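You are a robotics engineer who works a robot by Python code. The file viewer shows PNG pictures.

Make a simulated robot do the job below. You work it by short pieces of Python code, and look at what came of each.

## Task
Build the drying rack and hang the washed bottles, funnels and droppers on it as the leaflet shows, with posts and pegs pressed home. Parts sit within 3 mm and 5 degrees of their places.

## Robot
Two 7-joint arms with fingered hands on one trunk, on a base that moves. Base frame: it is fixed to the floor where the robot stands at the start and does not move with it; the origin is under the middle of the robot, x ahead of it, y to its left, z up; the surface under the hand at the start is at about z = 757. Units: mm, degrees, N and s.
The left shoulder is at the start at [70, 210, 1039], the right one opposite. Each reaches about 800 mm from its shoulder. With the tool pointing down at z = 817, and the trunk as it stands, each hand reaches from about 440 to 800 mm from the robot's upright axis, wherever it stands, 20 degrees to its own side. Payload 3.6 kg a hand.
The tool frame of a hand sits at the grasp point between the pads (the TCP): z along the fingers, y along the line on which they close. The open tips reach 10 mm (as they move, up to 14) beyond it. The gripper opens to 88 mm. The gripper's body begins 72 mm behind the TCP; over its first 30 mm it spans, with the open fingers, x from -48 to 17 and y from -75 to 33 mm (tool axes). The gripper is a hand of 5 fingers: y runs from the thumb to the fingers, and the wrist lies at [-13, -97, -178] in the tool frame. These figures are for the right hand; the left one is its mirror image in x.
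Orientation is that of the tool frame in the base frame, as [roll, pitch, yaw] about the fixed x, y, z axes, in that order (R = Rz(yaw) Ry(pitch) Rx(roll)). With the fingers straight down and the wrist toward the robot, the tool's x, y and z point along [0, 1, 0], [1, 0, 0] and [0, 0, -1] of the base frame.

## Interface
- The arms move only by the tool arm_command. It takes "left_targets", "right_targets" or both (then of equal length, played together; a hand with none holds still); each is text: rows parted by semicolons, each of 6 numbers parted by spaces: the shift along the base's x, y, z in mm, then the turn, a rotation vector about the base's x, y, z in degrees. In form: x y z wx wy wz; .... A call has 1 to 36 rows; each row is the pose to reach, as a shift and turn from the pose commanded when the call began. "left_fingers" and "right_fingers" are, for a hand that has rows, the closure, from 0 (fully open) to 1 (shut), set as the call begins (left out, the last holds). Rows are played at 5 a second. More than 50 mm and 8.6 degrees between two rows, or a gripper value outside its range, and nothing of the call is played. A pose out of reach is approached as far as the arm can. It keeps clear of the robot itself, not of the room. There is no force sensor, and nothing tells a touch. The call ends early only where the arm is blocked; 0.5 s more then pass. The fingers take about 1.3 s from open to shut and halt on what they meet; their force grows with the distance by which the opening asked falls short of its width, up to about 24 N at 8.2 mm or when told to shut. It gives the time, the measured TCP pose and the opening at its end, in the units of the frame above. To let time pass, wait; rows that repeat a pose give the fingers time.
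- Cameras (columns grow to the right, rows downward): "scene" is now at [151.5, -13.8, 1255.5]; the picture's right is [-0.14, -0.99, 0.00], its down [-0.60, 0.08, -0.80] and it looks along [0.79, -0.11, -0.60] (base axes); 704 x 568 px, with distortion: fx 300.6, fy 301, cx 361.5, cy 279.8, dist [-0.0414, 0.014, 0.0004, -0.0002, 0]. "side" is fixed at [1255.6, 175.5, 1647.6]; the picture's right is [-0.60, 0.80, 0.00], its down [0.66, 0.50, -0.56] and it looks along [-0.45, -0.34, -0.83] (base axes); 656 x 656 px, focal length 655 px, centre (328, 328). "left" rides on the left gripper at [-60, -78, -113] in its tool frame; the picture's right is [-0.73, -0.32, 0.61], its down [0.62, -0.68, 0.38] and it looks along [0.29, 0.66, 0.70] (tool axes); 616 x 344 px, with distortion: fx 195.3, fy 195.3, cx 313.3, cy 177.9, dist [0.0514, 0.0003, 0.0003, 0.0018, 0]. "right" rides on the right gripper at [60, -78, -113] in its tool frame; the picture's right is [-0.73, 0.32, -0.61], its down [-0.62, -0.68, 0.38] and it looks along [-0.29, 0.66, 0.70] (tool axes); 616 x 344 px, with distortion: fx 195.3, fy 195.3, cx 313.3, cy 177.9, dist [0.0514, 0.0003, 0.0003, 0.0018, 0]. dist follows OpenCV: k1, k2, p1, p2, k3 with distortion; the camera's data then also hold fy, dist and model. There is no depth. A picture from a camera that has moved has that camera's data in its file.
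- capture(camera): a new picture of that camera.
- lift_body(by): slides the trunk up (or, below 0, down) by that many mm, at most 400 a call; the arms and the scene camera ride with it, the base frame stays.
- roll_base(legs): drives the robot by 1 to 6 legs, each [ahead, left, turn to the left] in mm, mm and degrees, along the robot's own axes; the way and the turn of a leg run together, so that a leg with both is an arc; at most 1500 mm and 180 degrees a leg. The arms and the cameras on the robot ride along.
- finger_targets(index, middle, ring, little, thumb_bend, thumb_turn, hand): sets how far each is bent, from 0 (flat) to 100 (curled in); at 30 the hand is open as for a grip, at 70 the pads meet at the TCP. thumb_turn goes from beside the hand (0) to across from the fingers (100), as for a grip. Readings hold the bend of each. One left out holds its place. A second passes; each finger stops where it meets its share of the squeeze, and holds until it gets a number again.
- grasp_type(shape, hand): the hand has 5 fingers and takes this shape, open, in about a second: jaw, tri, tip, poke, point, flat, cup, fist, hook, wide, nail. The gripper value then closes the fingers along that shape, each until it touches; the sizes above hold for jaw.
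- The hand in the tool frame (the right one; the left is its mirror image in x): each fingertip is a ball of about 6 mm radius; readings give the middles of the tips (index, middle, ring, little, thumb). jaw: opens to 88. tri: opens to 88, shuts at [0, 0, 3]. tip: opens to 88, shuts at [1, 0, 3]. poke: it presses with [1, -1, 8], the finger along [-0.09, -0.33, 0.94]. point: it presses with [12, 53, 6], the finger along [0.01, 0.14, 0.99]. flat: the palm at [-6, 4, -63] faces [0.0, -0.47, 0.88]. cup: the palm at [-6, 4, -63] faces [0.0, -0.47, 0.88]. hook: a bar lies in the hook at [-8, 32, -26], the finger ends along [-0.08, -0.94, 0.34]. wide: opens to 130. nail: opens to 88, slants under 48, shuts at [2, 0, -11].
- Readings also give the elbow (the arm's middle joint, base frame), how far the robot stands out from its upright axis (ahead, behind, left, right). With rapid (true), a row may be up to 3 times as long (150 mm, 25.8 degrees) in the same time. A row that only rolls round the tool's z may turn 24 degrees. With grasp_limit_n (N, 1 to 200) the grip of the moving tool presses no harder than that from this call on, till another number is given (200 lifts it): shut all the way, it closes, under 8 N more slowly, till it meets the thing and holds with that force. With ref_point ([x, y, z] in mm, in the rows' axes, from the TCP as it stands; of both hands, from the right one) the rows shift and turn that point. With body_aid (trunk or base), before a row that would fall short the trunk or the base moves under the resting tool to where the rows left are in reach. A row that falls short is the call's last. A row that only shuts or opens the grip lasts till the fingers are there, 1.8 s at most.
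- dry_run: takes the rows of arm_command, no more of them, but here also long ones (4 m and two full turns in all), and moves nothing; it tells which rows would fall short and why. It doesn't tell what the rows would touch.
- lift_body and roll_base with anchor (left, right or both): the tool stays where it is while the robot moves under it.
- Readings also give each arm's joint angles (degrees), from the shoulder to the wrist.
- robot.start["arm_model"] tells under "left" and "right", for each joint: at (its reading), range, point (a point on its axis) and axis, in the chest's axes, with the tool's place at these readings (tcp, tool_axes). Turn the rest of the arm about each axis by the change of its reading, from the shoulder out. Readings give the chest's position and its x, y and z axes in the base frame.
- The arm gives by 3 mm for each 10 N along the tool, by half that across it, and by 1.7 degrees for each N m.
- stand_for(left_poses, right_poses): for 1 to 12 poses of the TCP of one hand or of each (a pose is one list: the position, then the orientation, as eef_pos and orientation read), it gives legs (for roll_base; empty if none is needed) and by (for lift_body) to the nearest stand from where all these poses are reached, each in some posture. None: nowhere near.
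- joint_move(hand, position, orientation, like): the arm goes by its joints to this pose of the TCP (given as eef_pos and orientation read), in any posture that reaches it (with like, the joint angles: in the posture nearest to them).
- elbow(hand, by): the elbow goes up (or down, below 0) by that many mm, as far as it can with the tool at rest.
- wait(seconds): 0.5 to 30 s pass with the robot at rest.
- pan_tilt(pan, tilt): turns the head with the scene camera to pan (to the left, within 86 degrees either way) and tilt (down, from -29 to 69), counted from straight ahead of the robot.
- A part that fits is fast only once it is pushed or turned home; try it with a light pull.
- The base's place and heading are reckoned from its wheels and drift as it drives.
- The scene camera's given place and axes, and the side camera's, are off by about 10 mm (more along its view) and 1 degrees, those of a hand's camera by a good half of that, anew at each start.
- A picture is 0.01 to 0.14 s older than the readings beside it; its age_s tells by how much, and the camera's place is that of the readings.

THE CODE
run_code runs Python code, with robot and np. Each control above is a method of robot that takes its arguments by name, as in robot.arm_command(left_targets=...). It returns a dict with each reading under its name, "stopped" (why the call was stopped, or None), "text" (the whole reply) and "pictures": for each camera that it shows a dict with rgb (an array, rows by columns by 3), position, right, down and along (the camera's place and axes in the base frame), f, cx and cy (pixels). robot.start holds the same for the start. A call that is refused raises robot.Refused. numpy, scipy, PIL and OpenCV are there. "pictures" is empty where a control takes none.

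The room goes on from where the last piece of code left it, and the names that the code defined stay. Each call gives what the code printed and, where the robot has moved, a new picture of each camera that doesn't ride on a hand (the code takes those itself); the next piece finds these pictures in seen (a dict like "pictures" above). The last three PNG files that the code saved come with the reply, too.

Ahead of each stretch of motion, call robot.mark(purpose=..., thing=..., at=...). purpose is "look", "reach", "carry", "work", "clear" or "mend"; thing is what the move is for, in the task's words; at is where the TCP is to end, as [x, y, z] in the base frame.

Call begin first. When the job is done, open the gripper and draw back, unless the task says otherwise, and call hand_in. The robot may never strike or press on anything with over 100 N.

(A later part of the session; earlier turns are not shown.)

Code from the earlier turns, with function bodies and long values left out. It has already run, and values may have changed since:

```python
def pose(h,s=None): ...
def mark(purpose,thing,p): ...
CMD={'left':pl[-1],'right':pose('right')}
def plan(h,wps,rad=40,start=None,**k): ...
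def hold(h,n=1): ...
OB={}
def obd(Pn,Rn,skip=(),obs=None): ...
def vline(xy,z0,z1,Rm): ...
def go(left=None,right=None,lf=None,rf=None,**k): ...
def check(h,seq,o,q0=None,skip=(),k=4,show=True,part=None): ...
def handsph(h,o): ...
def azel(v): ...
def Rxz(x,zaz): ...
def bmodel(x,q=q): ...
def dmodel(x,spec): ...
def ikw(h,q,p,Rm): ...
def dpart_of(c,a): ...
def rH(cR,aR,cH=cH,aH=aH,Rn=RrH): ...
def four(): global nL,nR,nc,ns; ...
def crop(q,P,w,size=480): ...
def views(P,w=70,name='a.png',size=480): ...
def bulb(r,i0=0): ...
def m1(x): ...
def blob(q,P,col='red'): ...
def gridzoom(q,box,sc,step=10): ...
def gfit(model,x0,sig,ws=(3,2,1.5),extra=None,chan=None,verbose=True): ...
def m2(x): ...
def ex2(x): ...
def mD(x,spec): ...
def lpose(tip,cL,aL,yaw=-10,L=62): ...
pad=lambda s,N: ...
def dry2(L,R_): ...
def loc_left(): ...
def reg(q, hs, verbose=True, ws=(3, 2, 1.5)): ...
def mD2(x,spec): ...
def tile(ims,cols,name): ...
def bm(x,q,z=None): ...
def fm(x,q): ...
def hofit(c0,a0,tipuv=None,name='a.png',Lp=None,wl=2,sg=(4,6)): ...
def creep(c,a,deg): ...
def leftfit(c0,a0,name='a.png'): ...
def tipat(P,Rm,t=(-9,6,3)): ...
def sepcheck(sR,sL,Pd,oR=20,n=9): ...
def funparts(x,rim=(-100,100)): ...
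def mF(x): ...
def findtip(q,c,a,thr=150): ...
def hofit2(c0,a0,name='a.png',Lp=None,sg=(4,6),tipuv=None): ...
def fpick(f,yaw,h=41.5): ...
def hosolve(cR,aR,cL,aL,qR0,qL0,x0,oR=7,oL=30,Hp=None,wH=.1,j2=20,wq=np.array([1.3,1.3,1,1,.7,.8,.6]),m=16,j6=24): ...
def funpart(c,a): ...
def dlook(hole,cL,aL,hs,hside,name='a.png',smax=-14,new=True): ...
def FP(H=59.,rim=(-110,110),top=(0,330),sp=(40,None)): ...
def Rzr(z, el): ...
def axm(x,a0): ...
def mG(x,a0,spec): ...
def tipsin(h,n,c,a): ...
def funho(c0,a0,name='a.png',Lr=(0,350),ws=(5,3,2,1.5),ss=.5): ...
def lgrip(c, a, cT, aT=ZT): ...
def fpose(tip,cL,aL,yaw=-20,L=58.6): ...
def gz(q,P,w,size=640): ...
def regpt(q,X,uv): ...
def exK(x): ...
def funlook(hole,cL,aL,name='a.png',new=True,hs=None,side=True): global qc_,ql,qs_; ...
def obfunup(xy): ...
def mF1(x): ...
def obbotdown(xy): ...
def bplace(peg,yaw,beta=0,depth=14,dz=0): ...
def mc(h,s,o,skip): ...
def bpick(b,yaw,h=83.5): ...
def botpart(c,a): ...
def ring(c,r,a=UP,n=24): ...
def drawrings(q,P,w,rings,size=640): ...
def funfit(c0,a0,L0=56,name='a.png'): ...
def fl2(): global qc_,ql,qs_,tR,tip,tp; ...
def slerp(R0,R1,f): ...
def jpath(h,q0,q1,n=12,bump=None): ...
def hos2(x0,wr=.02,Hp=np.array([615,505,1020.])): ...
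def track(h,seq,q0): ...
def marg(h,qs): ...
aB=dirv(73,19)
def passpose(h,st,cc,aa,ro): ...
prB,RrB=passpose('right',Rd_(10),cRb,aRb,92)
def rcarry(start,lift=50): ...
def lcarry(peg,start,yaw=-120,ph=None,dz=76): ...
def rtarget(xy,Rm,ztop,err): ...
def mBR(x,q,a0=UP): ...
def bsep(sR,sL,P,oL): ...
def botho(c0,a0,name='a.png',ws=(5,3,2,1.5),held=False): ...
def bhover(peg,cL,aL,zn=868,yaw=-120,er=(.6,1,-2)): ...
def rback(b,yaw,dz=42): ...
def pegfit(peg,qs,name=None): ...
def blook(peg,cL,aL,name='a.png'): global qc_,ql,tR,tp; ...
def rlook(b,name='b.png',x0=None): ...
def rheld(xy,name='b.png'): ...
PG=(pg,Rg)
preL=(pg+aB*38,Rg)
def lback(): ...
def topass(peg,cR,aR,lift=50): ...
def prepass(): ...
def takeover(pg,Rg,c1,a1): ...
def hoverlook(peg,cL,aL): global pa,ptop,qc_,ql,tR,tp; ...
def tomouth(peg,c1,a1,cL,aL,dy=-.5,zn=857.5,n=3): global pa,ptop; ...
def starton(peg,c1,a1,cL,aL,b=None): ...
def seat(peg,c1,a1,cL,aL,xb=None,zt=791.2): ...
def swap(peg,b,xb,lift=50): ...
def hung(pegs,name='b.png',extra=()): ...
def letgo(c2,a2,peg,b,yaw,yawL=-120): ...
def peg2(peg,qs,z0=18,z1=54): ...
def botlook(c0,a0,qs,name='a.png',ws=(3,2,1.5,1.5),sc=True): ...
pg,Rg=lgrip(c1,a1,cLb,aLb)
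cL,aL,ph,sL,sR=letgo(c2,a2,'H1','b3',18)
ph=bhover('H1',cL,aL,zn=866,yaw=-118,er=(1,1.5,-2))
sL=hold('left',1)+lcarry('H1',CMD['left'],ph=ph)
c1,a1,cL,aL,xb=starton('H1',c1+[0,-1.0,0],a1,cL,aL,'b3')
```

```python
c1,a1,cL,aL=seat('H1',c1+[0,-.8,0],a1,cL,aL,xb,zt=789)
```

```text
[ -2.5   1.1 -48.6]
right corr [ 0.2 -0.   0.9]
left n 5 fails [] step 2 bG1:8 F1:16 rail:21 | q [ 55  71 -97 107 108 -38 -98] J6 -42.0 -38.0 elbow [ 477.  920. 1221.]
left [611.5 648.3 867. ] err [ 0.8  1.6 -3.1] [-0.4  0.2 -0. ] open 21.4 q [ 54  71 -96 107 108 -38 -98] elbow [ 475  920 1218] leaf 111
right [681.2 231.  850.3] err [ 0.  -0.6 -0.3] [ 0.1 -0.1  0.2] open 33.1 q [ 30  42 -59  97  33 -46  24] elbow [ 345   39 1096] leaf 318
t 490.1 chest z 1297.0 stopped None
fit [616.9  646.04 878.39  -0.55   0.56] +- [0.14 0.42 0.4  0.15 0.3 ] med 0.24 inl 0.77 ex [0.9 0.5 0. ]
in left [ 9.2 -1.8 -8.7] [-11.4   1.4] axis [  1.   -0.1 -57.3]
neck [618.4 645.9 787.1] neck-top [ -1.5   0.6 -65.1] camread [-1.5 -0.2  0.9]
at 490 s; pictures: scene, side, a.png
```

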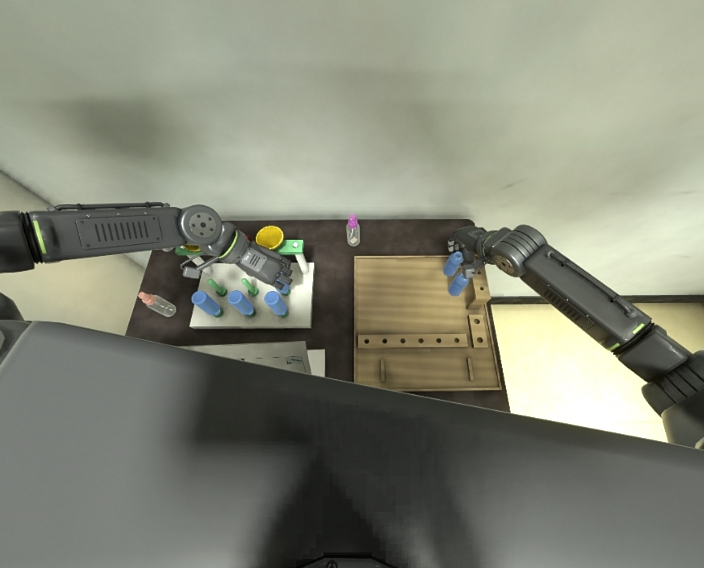

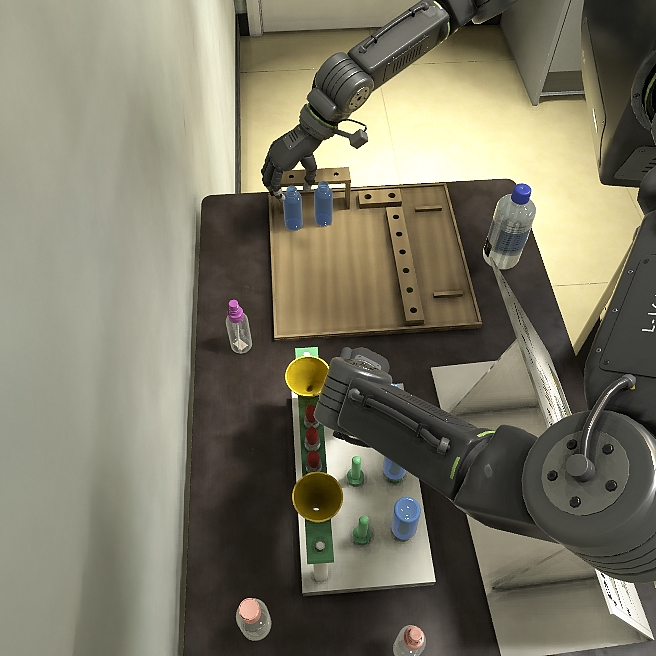

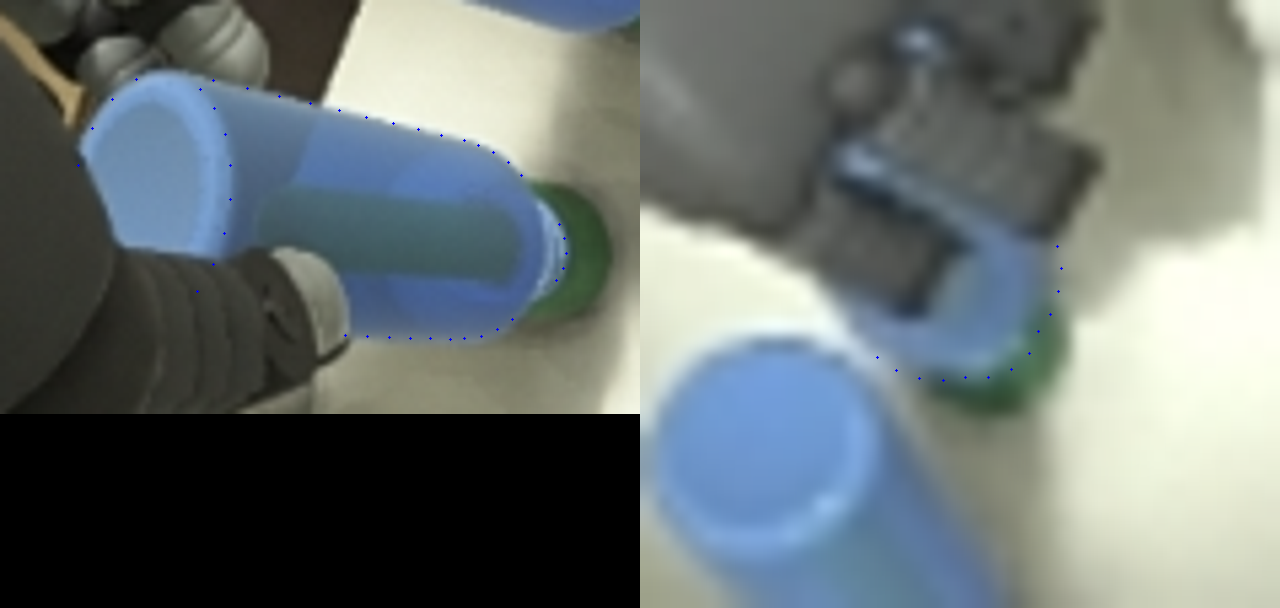

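```python
for o in (24,40,44,48):
    p_,R_=pose('left');S=handsph('left',o);Pw=p_+S[:,:3]@R_.T
    out=[]
    for k in ('bG1','F1','rail'):
        d=[obd(Pw[i:i+1],S[i:i+1,3],obs={k:OB[k]}) for i in range(len(S))];d=[[t[0] for t in dd if t[1]==k][0] for dd in d];i=int(np.argmin(d));out.append((k,round(d[i],1),S[i].round().tolist(),Pw[i].round().tolist()))
    print(o,out)
```

```text
24 [('bG1', np.float64(6.7), [-8.0, 35.0, -22.0, 8.0], [584.0, 623.0, 886.0]), ('F1', np.float64(13.1), [32.0, 0.0, -86.0, 16.0], [621.0, 640.0, 957.0]), ('rail', np.float64(22.3), [36.0, 18.0, -11.0, 6.0], [632.0, 616.0, 885.0])]
40 [('bG1', np.float64(9.0), [-8.0, 40.0, -22.0, 8.0], [581.0, 618.0, 886.0]), ('F1', np.float64(13.1), [32.0, 0.0, -86.0, 16.0], [621.0, 640.0, 957.0]), ('rail', np.float64(25.9), [36.0, 26.0, -11.0, 6.0], [628.0, 609.0, 885.0])]
44 [('bG1', np.float64(9.7), [-8.0, 42.0, -22.0, 8.0], [581.0, 617.0, 886.0]), ('F1', np.float64(13.1), [32.0, 0.0, -86.0, 16.0], [621.0, 640.0, 957.0]), ('rail', np.float64(26.9), [36.0, 28.0, -11.0, 6.0], [627.0, 608.0, 885.0])]
48 [('bG1', np.float64(10.5), [-9.0, 37.0, -35.0, 9.0], [580.0, 623.0, 899.0]), ('F1', np.float64(13.1), [32.0, 0.0, -86.0, 16.0], [621.0, 640.0, 957.0]), ('rail', np.float64(27.5), [-1.0, -35.0, -24.0, 8.0], [622.0, 681.0, 891.0])]
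at 490 s; pictures: none, as the robot has not moved
```

```python
def lback():
    p0,R0=CMD['left'];up=100 if p0[0]>590 else 45
    return plan('left',[(p0+[-2 if up>50 else 0,0,up],R0),(np.r_[p0[:2]*.75+preL[0][:2]*.25-[14,0],1015],slerp(R0,preL[1],.3)),preL],rad=40 if up<50 else 30)
preL=(PG[0]+aB*38,slerp(PG[1],Rg,.7))
cR,aR,sL,sR=swap('H1','b3',xb)
check('left',sL,48,k=6)
```

```text
left [611.4 648.1 867.2] err [ 0.6  1.4 -2.9] [-0.4  0.2 -0. ] open 48.2 q [ 54  71 -96 107 108 -38 -98] elbow [ 475  920 1218] leaf 111
right [681.2 231.  850.5] err [ 0.  -0.6 -0.1] [ 0.1 -0.1  0.2] open 10.1 q [ 30  42 -59  97  33 -46  24] elbow [ 345   39 1096] leaf 318
t 491.8 chest z 1297.0 stopped None
fit [681.78 228.27 766.16   0.09   0.57] +- [0.3  0.16 0.45 0.21 0.12] med 0.20 inl 0.87 ex []
in right [-3.6 -0.5 84.1] [  0.5   0.3 -57.3] [[5.4, 11.2, 3.0], [-8.8, 14.0, 4.0], [-23.5, 6.1, 0.9], [-35.6, 7.8, -9.8], [1.0, -11.1, 3.8]] (array([-3.9,  1.5]), np.float64(13.472657595419436))
left n 25 fails [] step 11 bH1:5 bG1:13 F1:20 H1:24 | q [ 73  73 -98 127  83 -33  88] J6 -49.0 -32.0 elbow [ 486.  923. 1259.]
right n 23 fails [] step 5 part-stand:12 part-b2:17 stand:18 b2:21 | q [ -2  30 -35 115  76 -33 100] J6 -61.0 -33.0 elbow [ 236.  112. 1022.]
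[66, 53, 41, 33, 28, 26, 25, 25]
left n 25 fails [] step 11 bH1:5 bG1:13 F1:20 H1:24 rail:26 G1:30 | q [ 73  73 -98 127  83 -33  88] J6 -49.0 -32.0 elbow [ 486.  923. 1259.]
at 492 s; pictures: scene, side, b.png, a.png
```

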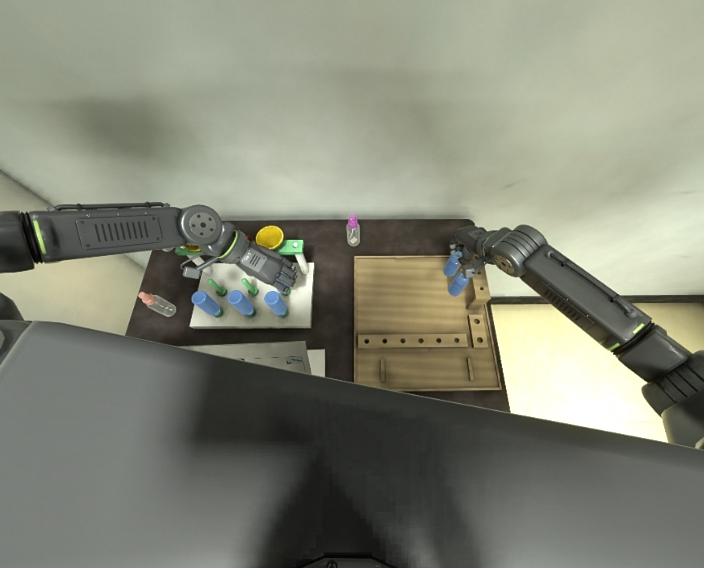

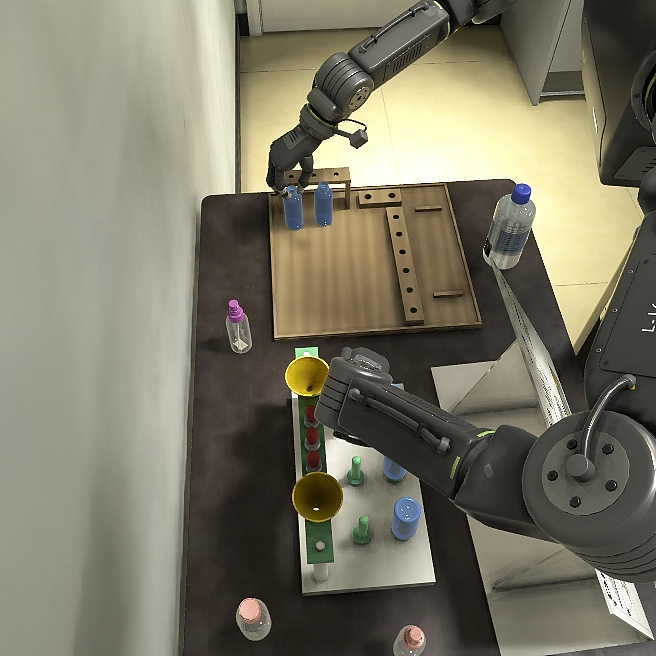

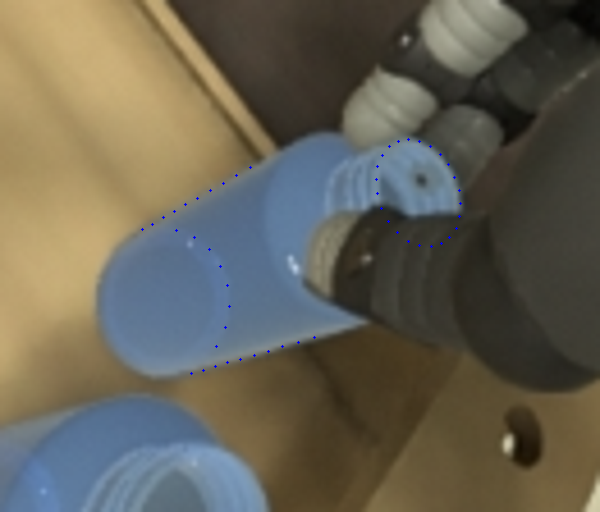

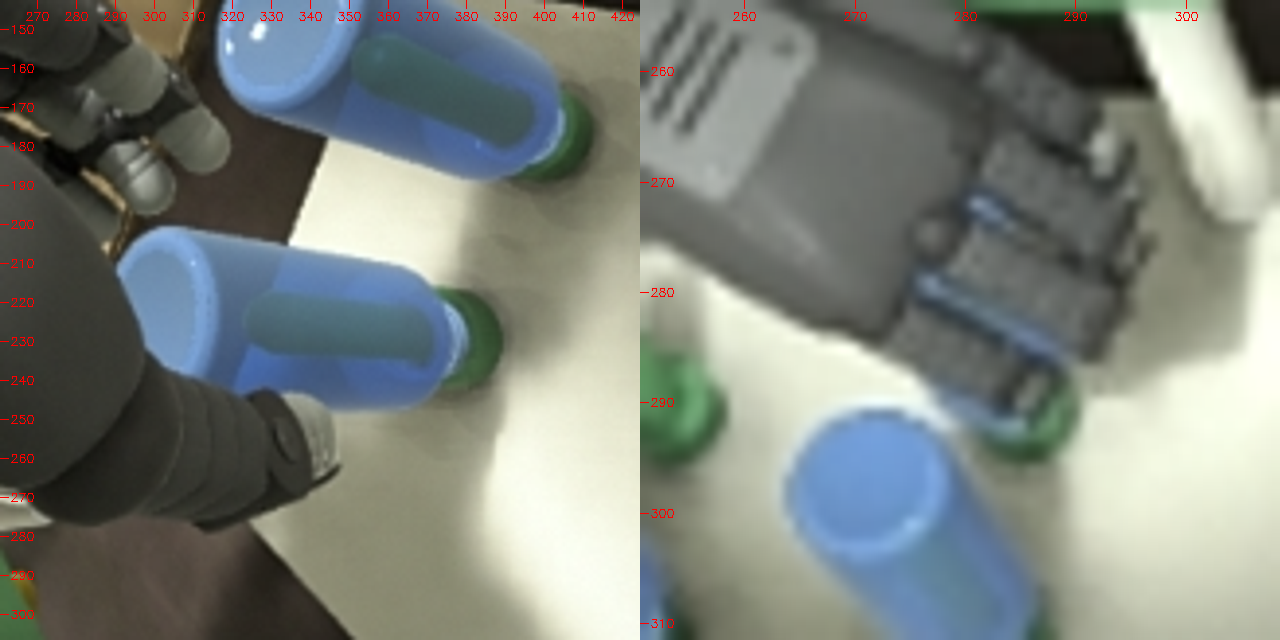

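```python
mark('carry','bottle',prB)
go(sL,sR)
cLb=np.array([3.,-.3,-12.5]);aLb=np.array([-np.sin(np.radians(13)),0,np.cos(np.radians(13))])
c1,a1,pg,Rg=prepass()
hung(['H1','G1'])
```

```text
left [ 629.7  527.9 1034.6] err [-0.4  2.4 -2.3] [ 0.1  0.  -0.2] open 48.2 q [ 72  73 -97 127  83 -33  87] elbow [ 485  926 1262] leaf 165
right [600.3 422.1 999.7] err [ 0.9 -1.9  1.9] [ 0.1 -0.1  0.2] open 8.6 q [ -1  31 -36 115  77 -32 100] elbow [ 234  107 1024] leaf 229
t 497.2 chest z 1296.0 stopped None
fit [ 621.55  503.07 1025.76    1.52   -2.51    0.     -0.      0.52    0.48   -1.2     0.56] +- [0.11 0.26 0.47 0.24 0.12] med 0.19 inl 0.98 ex []
R621 in tool [-3.3  0.7 86.8] [-2.4  0.4]
L620 in tool [-7.1  0.5 26.2] [-12.    1.2]
move [-11.2 -36.1 -12.9] [ 1.4 -0.6  0.4]
H1 neck-peg [ 0.9 -0.4] L 86.0 lean [ 1.7 -0.2]
G1 neck-peg [1.9 1.3] L 87.7 lean [-0.1  0.9]
at 497 s; pictures: scene, side, a.png, b.png
```

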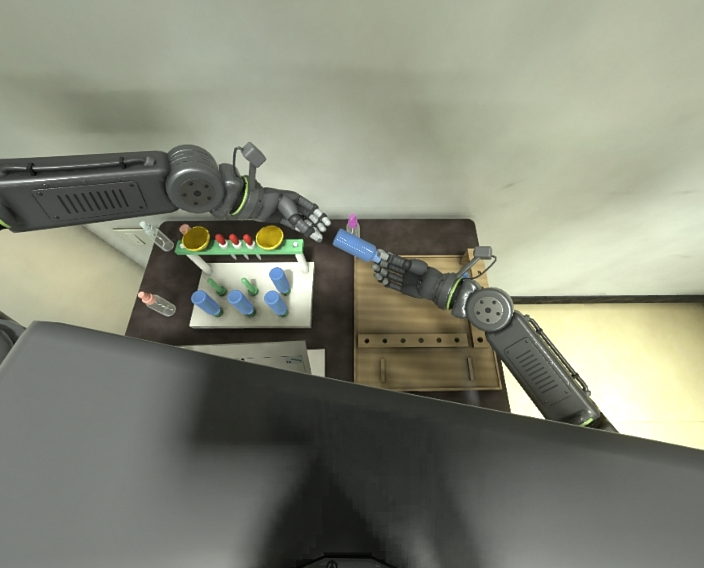

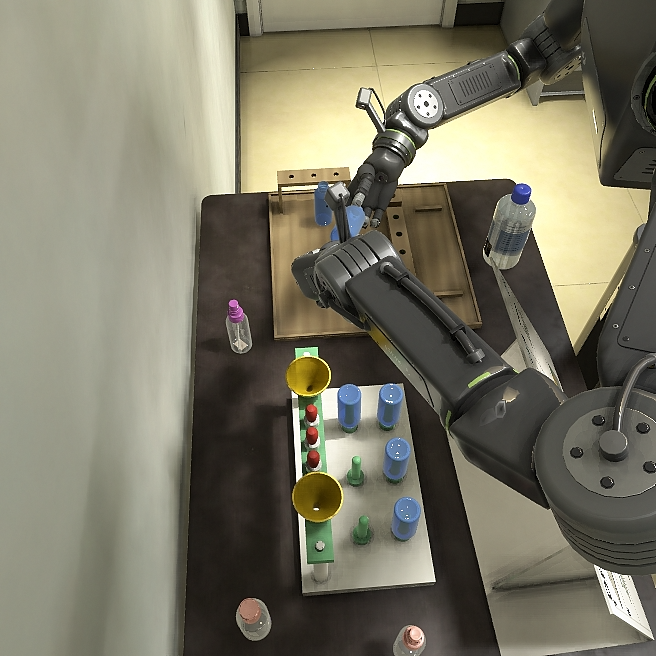

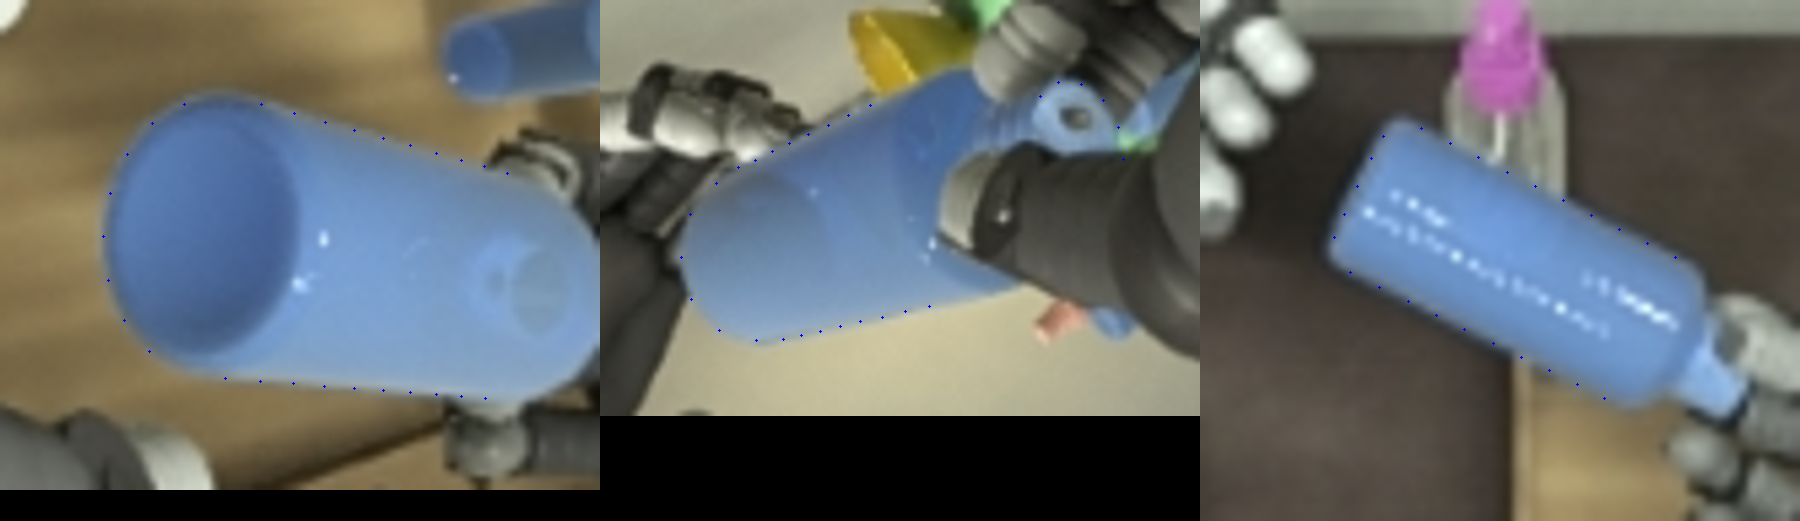

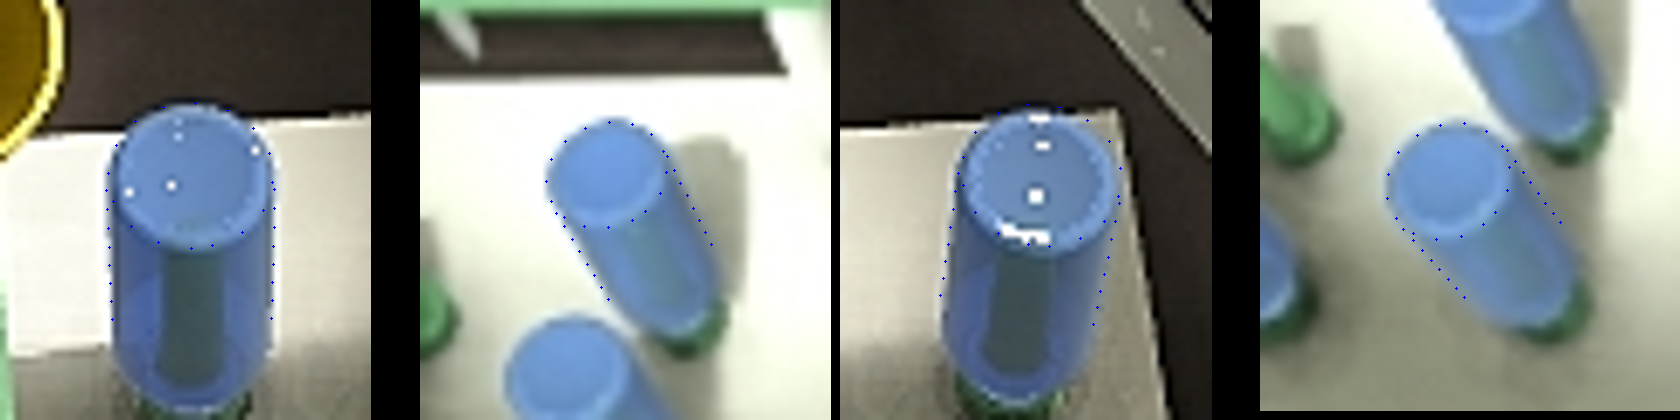

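```python
c2,a2=takeover(pg,Rg,c1,a1)
```

```text
left [ 619.1  490.6 1021.2] err [ 0.3  1.2 -2.8] [ 0.  -0.2 -0.2] open 48.2 q [ 71  66 -98 128  66 -34 105] elbow [ 512  905 1246] leaf 153
t 498.3 chest z 1298.0 stopped None
base in left [  2.4  -1.6 -12.4]
[16.7 12.7  8.  -4.9 15.9] [31.8 33.8 39.3 46.9 30.2]
left [ 618.9  490.7 1021.3] err [ 0.1  1.3 -2.7] [ 0.  -0.2 -0.2] open 25.0 q [ 71  66 -98 128  66 -34 105] elbow [ 512  905 1246] leaf 153
t 500.1 chest z 1298.0 stopped None
[[-5.8, 15.9, 3.9], [10.1, 19.1, 3.6], [23.4, 12.3, 0.5], [36.0, 12.5, -9.5], [-1.0, -20.8, 1.8]] (array([ 5.9, -1.2]), np.float64(20.756360267334216))
fit [ 617.57  507.15 1020.97   -3.5     2.81    0.      0.     -1.92    0.04   -2.43    0.05] +- [0.11 0.22 0.48 0.22 0.13] med 0.16 inl 0.96 ex []
R629 in tool [-8.2  2.6 88.5] [ 1.8 -1.1]
L628 in tool [  9.7  -2.2 -11.5] [-17.4   0.3]
left h [19.4 14.4  7.4 -5.9 15.8] r [20.7 21.8 22.  29.6 19.7]
at 500 s; pictures: scene, side, a.png
```

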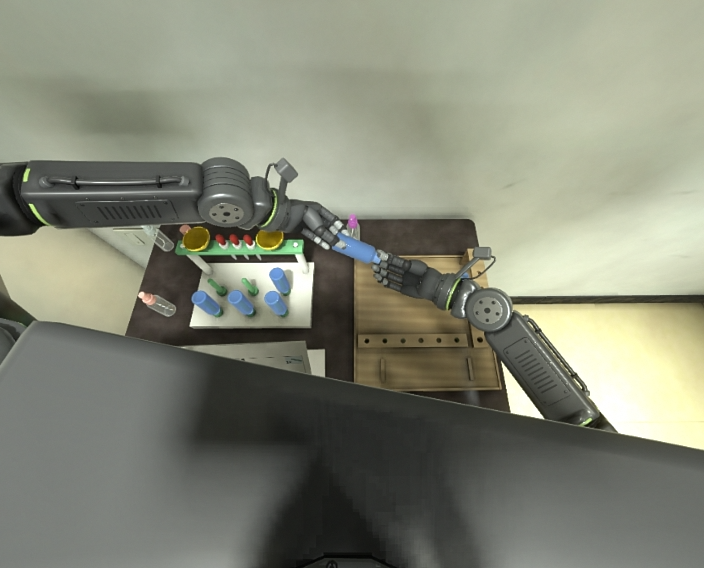

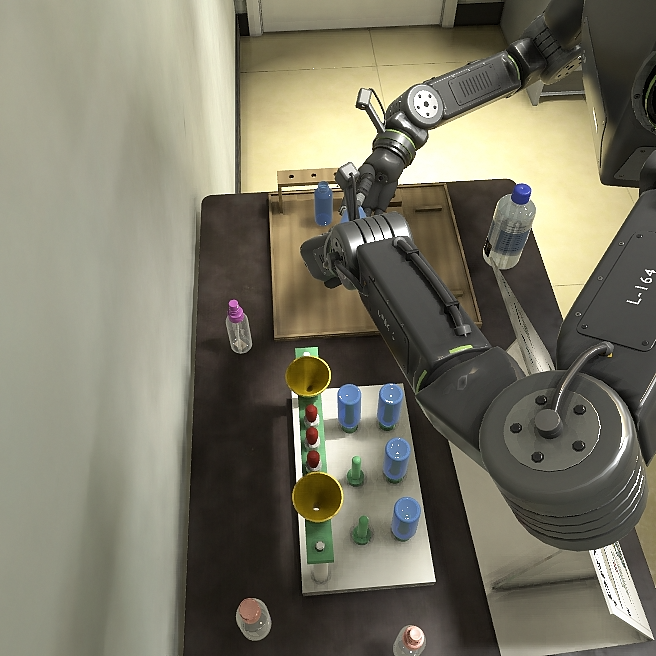

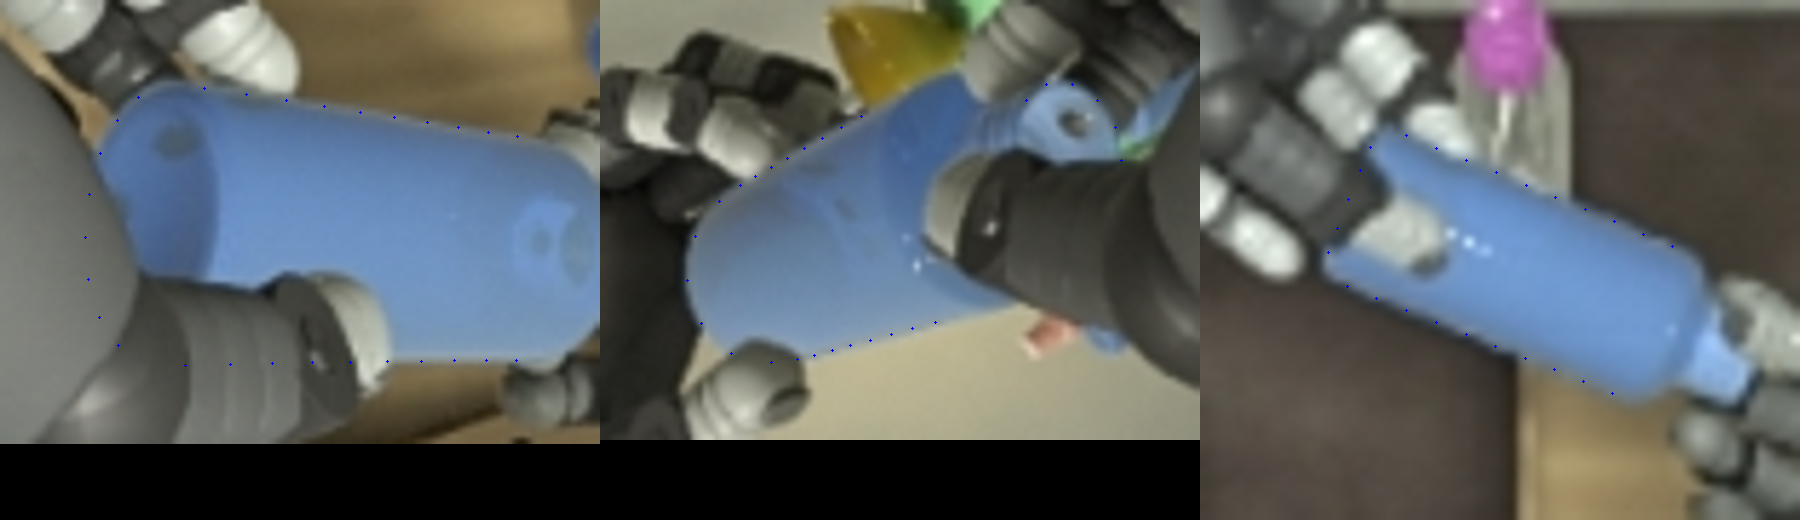

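```python
cL,aL,ph,sL,sR=letgo(c2,a2,'H3','b2',22)
ph=bhover('H3',cL,aL,zn=866,yaw=-116,er=(1.5,0,-2))
sL=hold('left',1)+lcarry('H3',CMD['left'],ph=ph);q=check('left',sL,24,k=5,part=botpart(cL,aL))
check('left',vline(ph[0]+[2,0,0],ph[0][2],ph[0][2]-78,ph[1]),24,q0=q,k=5,skip=('H3',));dry2(sL,sR)
```

```text
right [600.4 422.6 999.3] err [ 1.  -1.5  1.5] [0.1 0.  0.2] open 35.4 q [ -1  31 -36 115  77 -31  99] elbow [ 237  105 1025] leaf 227
t 501.5 chest z 1298.0 stopped None
fit [ 617.07  507.62 1020.92    1.6     0.01    0.      0.     -1.94    0.19   -3.16   -0.07] +- [0.11 0.23 0.52 0.25 0.14] med 0.18 inl 0.94 ex []
R633 in tool [-8.9  2.7 88.9] [1.1 0.3]
L632 in tool [ 10.1  -2.7 -11.5] [-16.    1.2]
23.0 [[-5.8, 15.9, 3.9], [10.1, 18.0, 3.2], [23.4, 12.3, 0.5], [36.0, 12.5, -9.5], [0.5, -20.4, 2.7]]
left n 26 fails [] step 14 part-H3:7 part-F2:8 F2:19 part-rail:22 | q [  67   91 -100  101  128  -59 -127] J6 -62.0 -31.0 elbow [ 396.  963. 1285.]
right n 23 fails [] step 7 b2:30 stand:43 arm-water:112 arm-stand:132 | q [ 25  52 -55 113  36 -49  24] J6 -59.0 -31.0 elbow [ 306.    8. 1118.]
8/64 27/92 50/116 69/133 92/151 116/169 
left n 25 fails [] step 14 part-H3:7 part-F2:11 part-bG3:23 F2:24 part-rail:25 | q [  68   93 -103  102  128  -56 -125] J6 -59.0 -31.0 elbow [ 389.  965. 1288.]
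left n 8 fails [] step 2 bG3:9 F2:14 rail:20 G3:26 D3:30 | q [  62   83 -108   91  137  -47 -137] J6 -56.0 -47.0 elbow [ 430.  951. 1259.]
DRY: every row is in reach
at 502 s; pictures: scene, side, a.png
```

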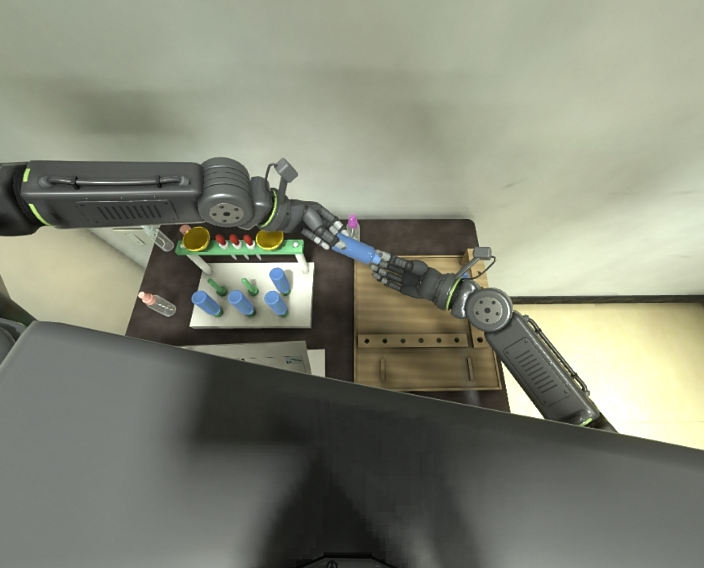

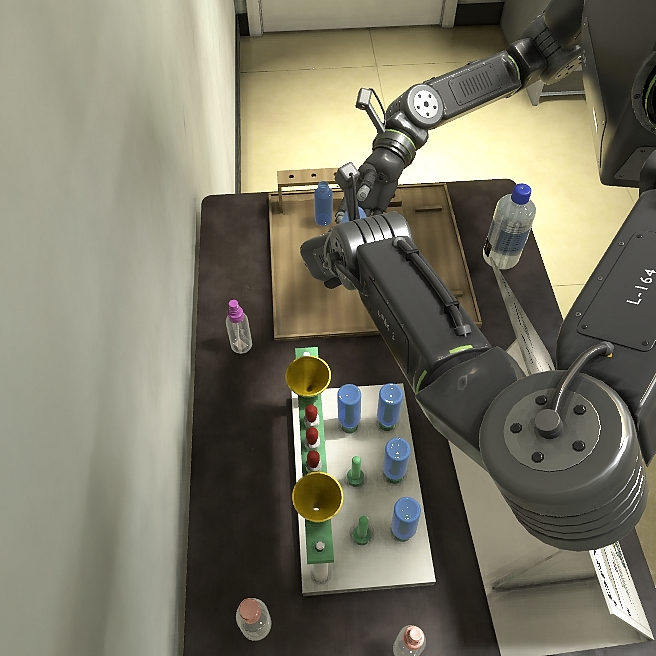

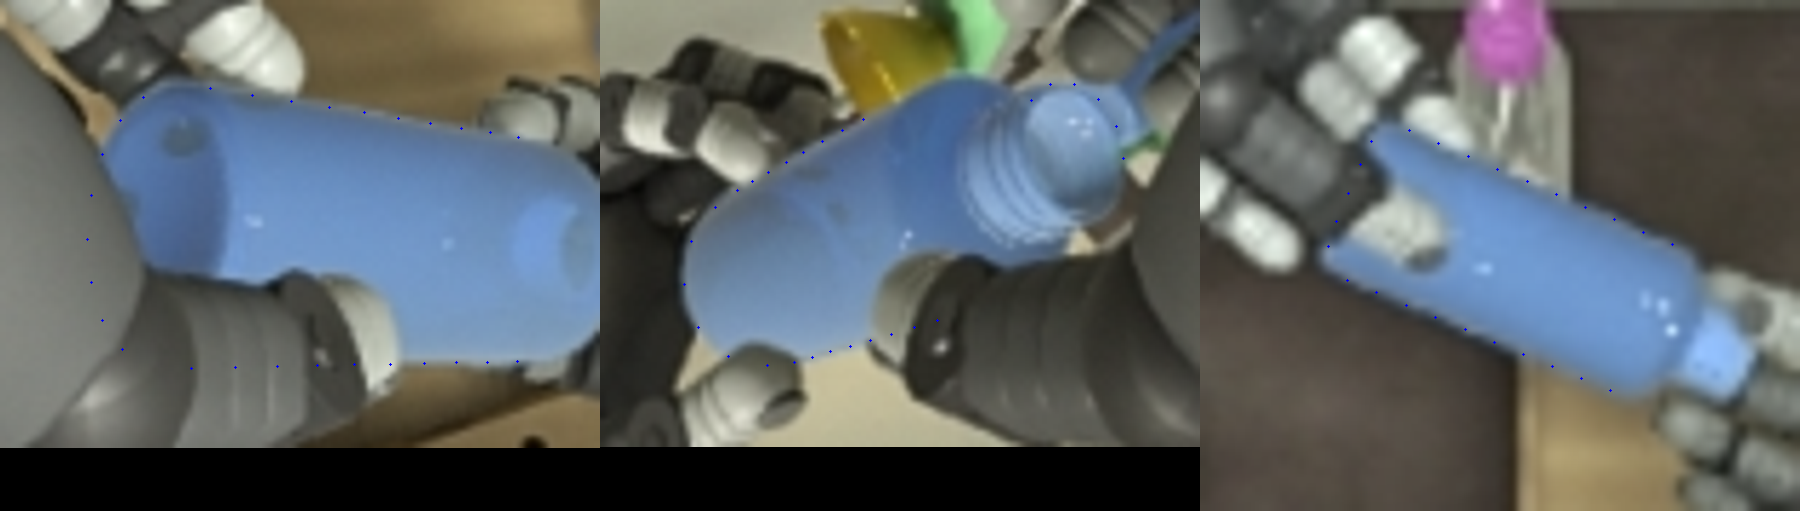

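```python
mark('carry','bottle',ph[0])
go(sL,sR)
c1,a1,cL,aL=hoverlook('H3',cL,aL)
```

```text
left [608.2 807.3 942.5] err [ 0.2  0.7 -2.9] [-0.   0.1 -0.2] open 24.2 q [  70   94 -104  102  128  -57 -125] elbow [ 392  967 1288] leaf 138
right [626.3 223.  893.2] err [-0.4 -0.3  1. ] [-0.1  0.2 -0.1] open 35.6 q [ 25  53 -55 114  36 -50  24] elbow [ 304    2 1119] leaf 315
t 507.1 chest z 1296.0 stopped None
[[-4.5, 14.8, 2.9], [8.8, 17.4, 2.6], [23.4, 12.3, 0.5], [36.0, 12.5, -9.5], [-0.6, -20.4, 2.2]] (array([ 5.7, -1.9]), np.float64(19.542429849661374))
fit [616.25 806.9   63.7   -0.05  -0.11] +- [0.22 0.24 0.01 0.36 0.47] med 0.23 inl 0.81 ex []
H3 base [616.2 806.9] top [616.2 806.8 852.3] lean [-0.1 -0.1]
fit [614.7  808.16 956.89   0.47   0.12] +- [0.14 0.36 0.3  0.15 0.28] med 0.18 inl 0.95 ex [-0.4 -0.9  0. ]
in left [  9.4  -3.6 -12.8] [-13.7   1.6] axis [ -0.5   0.  -57.3]
neck [613.8 808.2 865.6] neck-top [-2.4  1.4 13.3] camread [-0.5  0.7 -0.3]
at 507 s; pictures: scene, side, b.png, a.png
```

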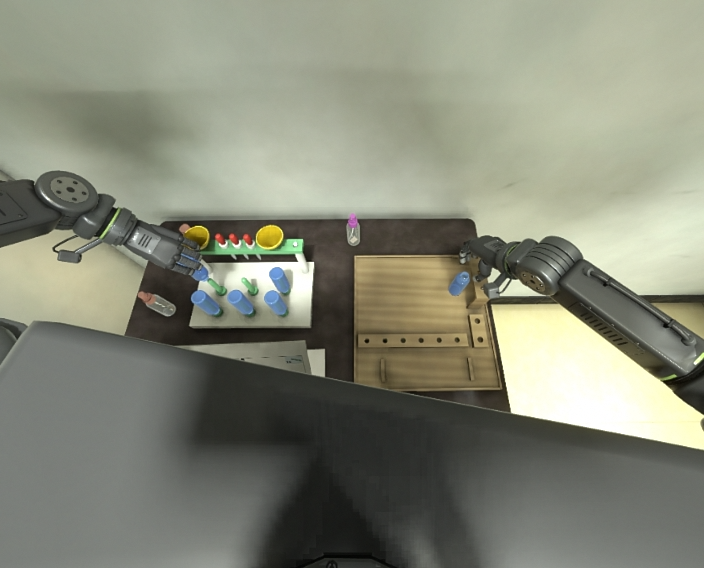

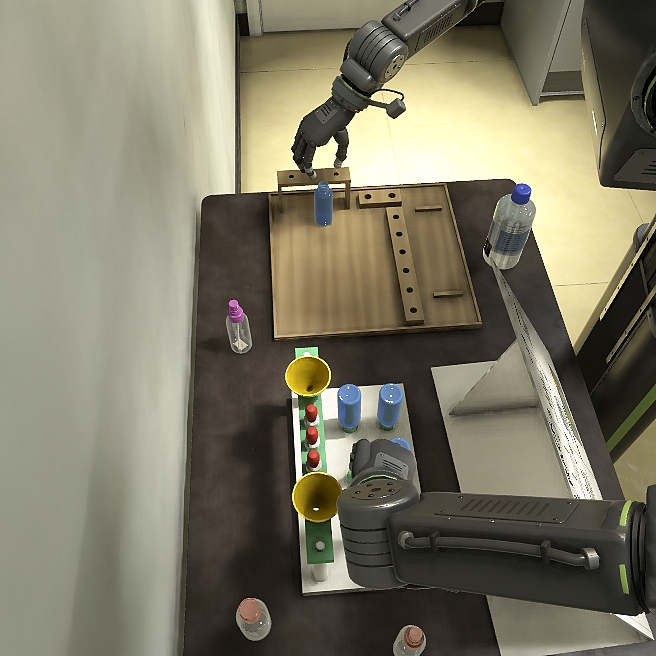

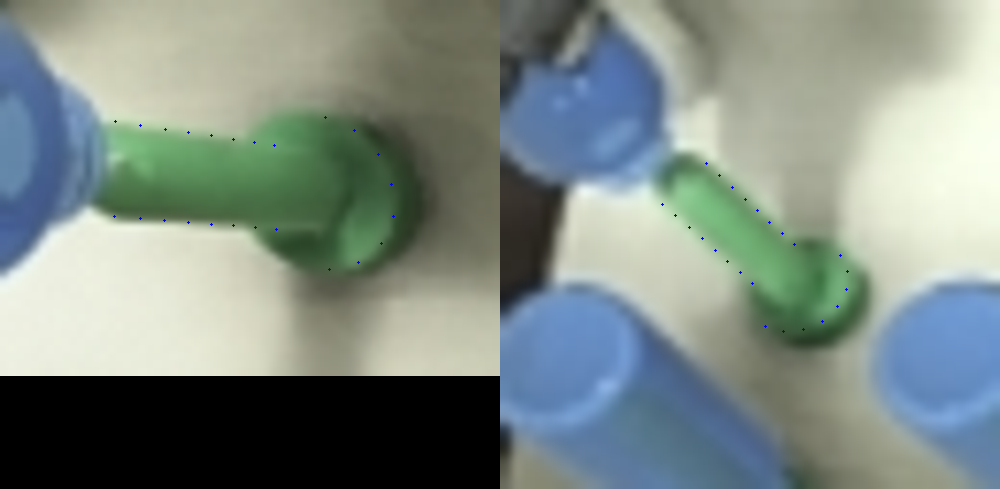

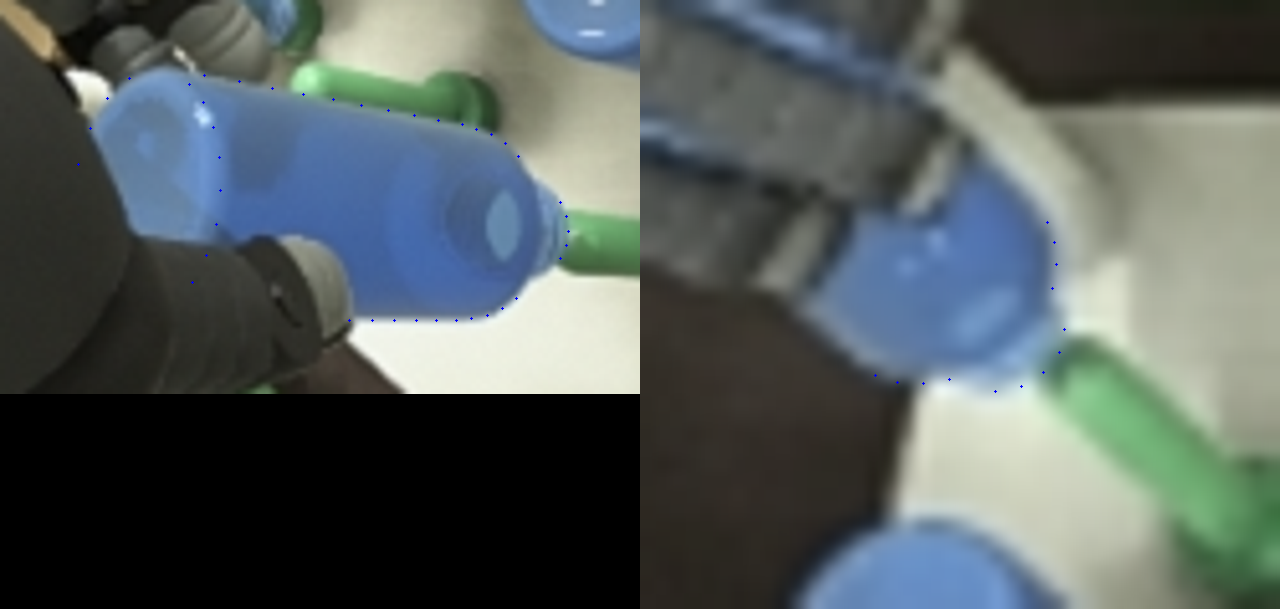

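```python
c1,a1,cL,aL=tomouth('H3',c1,a1,cL,aL,dy=-.6,n=2)
check('left',vline(CMD['left'][0],CMD['left'][0][2],CMD['left'][0][2]-70,CMD['left'][1]),24,k=4,skip=('H3',))
```

```text
[ 1.1 -0.8 -8.2]
left [609.6 807.  934.3] err [ 0.5  1.1 -3. ] [-0.2 -0.1 -0.1] open 23.0 q [  69   93 -105  102  129  -55 -127] elbow [ 391  964 1285] leaf 134
t 507.8 chest z 1296.0 stopped None
fit [615.24 808.14 949.36  -1.46  -1.1 ] +- [0.15 0.37 0.32 0.16 0.28] med 0.16 inl 0.86 ex [ 0.3 -0.8  0. ]
in left [  8.4  -3.8 -13.1] [-11.9   2. ] axis [  1.5  -1.2 -57.3]
neck [617.6 806.2 858.1] neck-top [ 1.4 -0.6  5.8] camread [-0.4  0.4  0.2]
fit [616.15 807.26  63.7    0.1   -0.13] +- [0.21 0.23 0.01 0.35 0.48] med 0.27 inl 0.79 ex []
H3 base [616.1 807.3] top [616.2 807.1 852.3] lean [ 0.1 -0.1]
top-neck [-1.3  0.9 -5.8]
left n 8 fails [] step 2 bG3:9 F2:16 rail:21 G3:26 | q [  63   84 -110   93  137  -47 -137] J6 -55.0 -47.0 elbow [ 428.  953. 1259.]
at 508 s; pictures: scene, side, a.png
```

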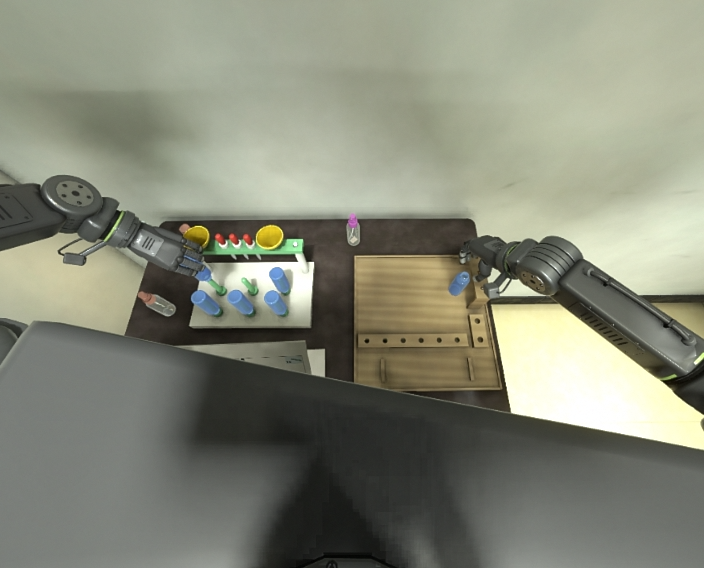

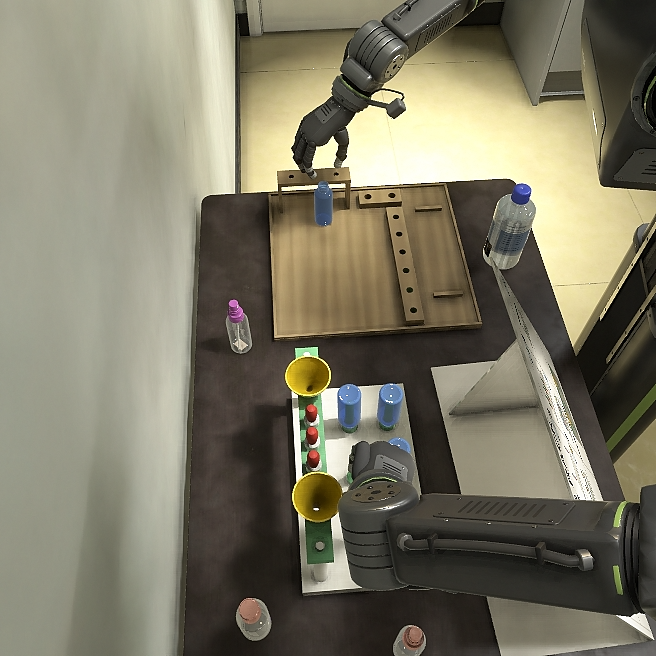

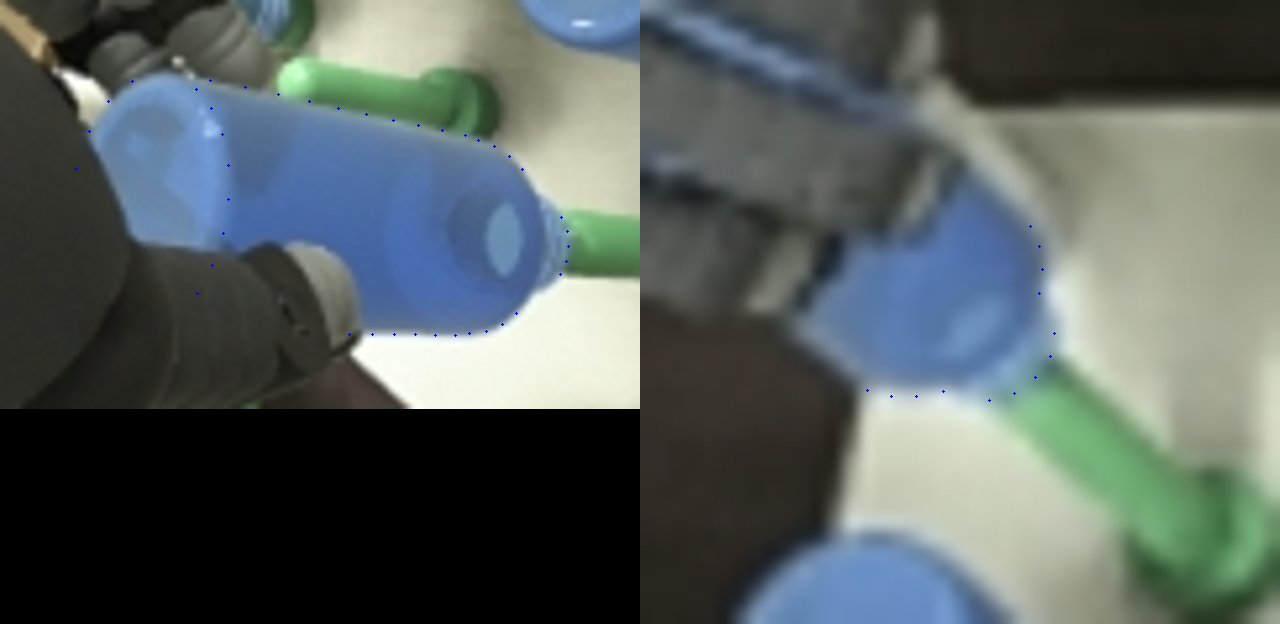

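```python
c1,a1,cL,aL,xb=starton('H3',c1+[0,-.3,0],a1,cL,aL,'b2')
```

```text
fit [626.48 220.45  94.56   8.25] +- [0.28 0.11 0.45 0.04] med 0.21 inl 0.91 ex []
[ -0.7  -1.1 -40.7]
right n 4 fails [] step 3 stand:8 holder:109 arm-stand:127 | q [ 23  50 -57 106  33 -44  22] J6 -49.0 -44.0 elbow [ 304.   18. 1104.]
left [607.5 809.4 912.3] err [ 0.1  2.4 -3. ] [-0.2 -0.1 -0.1] open 23.2 q [  67   90 -107   99  131  -52 -130] elbow [ 400  962 1279] leaf 122
right [627.1 222.3 850.7] err [ 1.2  0.1 -0.8] [-0.1  0.2 -0.1] open 35.6 q [ 23  50 -56 107  33 -45  23] elbow [ 303   18 1102] leaf 312
t 509.1 chest z 1296.0 stopped None
fit [613.65 809.18 925.31   0.1    0.28] +- [0.15 0.43 0.34 0.15 0.33] med 0.17 inl 0.91 ex [ 0.1  0.2 -0. ]
in left [  8.9  -2.8 -11.7] [-12.1   1.8] axis [  1.3  -0.9 -57.3]
neck [615.8 807.8 834. ] neck-top [ -0.5   0.7 -18.3] camread [-0.2  0.2 -0.6]
fit [627.67 220.9   93.77   8.31] +- [0.32 0.1  0.37 0.04] med 0.20 inl 0.82 ex []
right h [84.7 85.7 88.3 98.1 86.6] r [23.9 24.3 31.2 41.4 25.3]
neck in right [-2.2  0.5 -5.5]
at 509 s; pictures: scene, side, a.png, b.png
```

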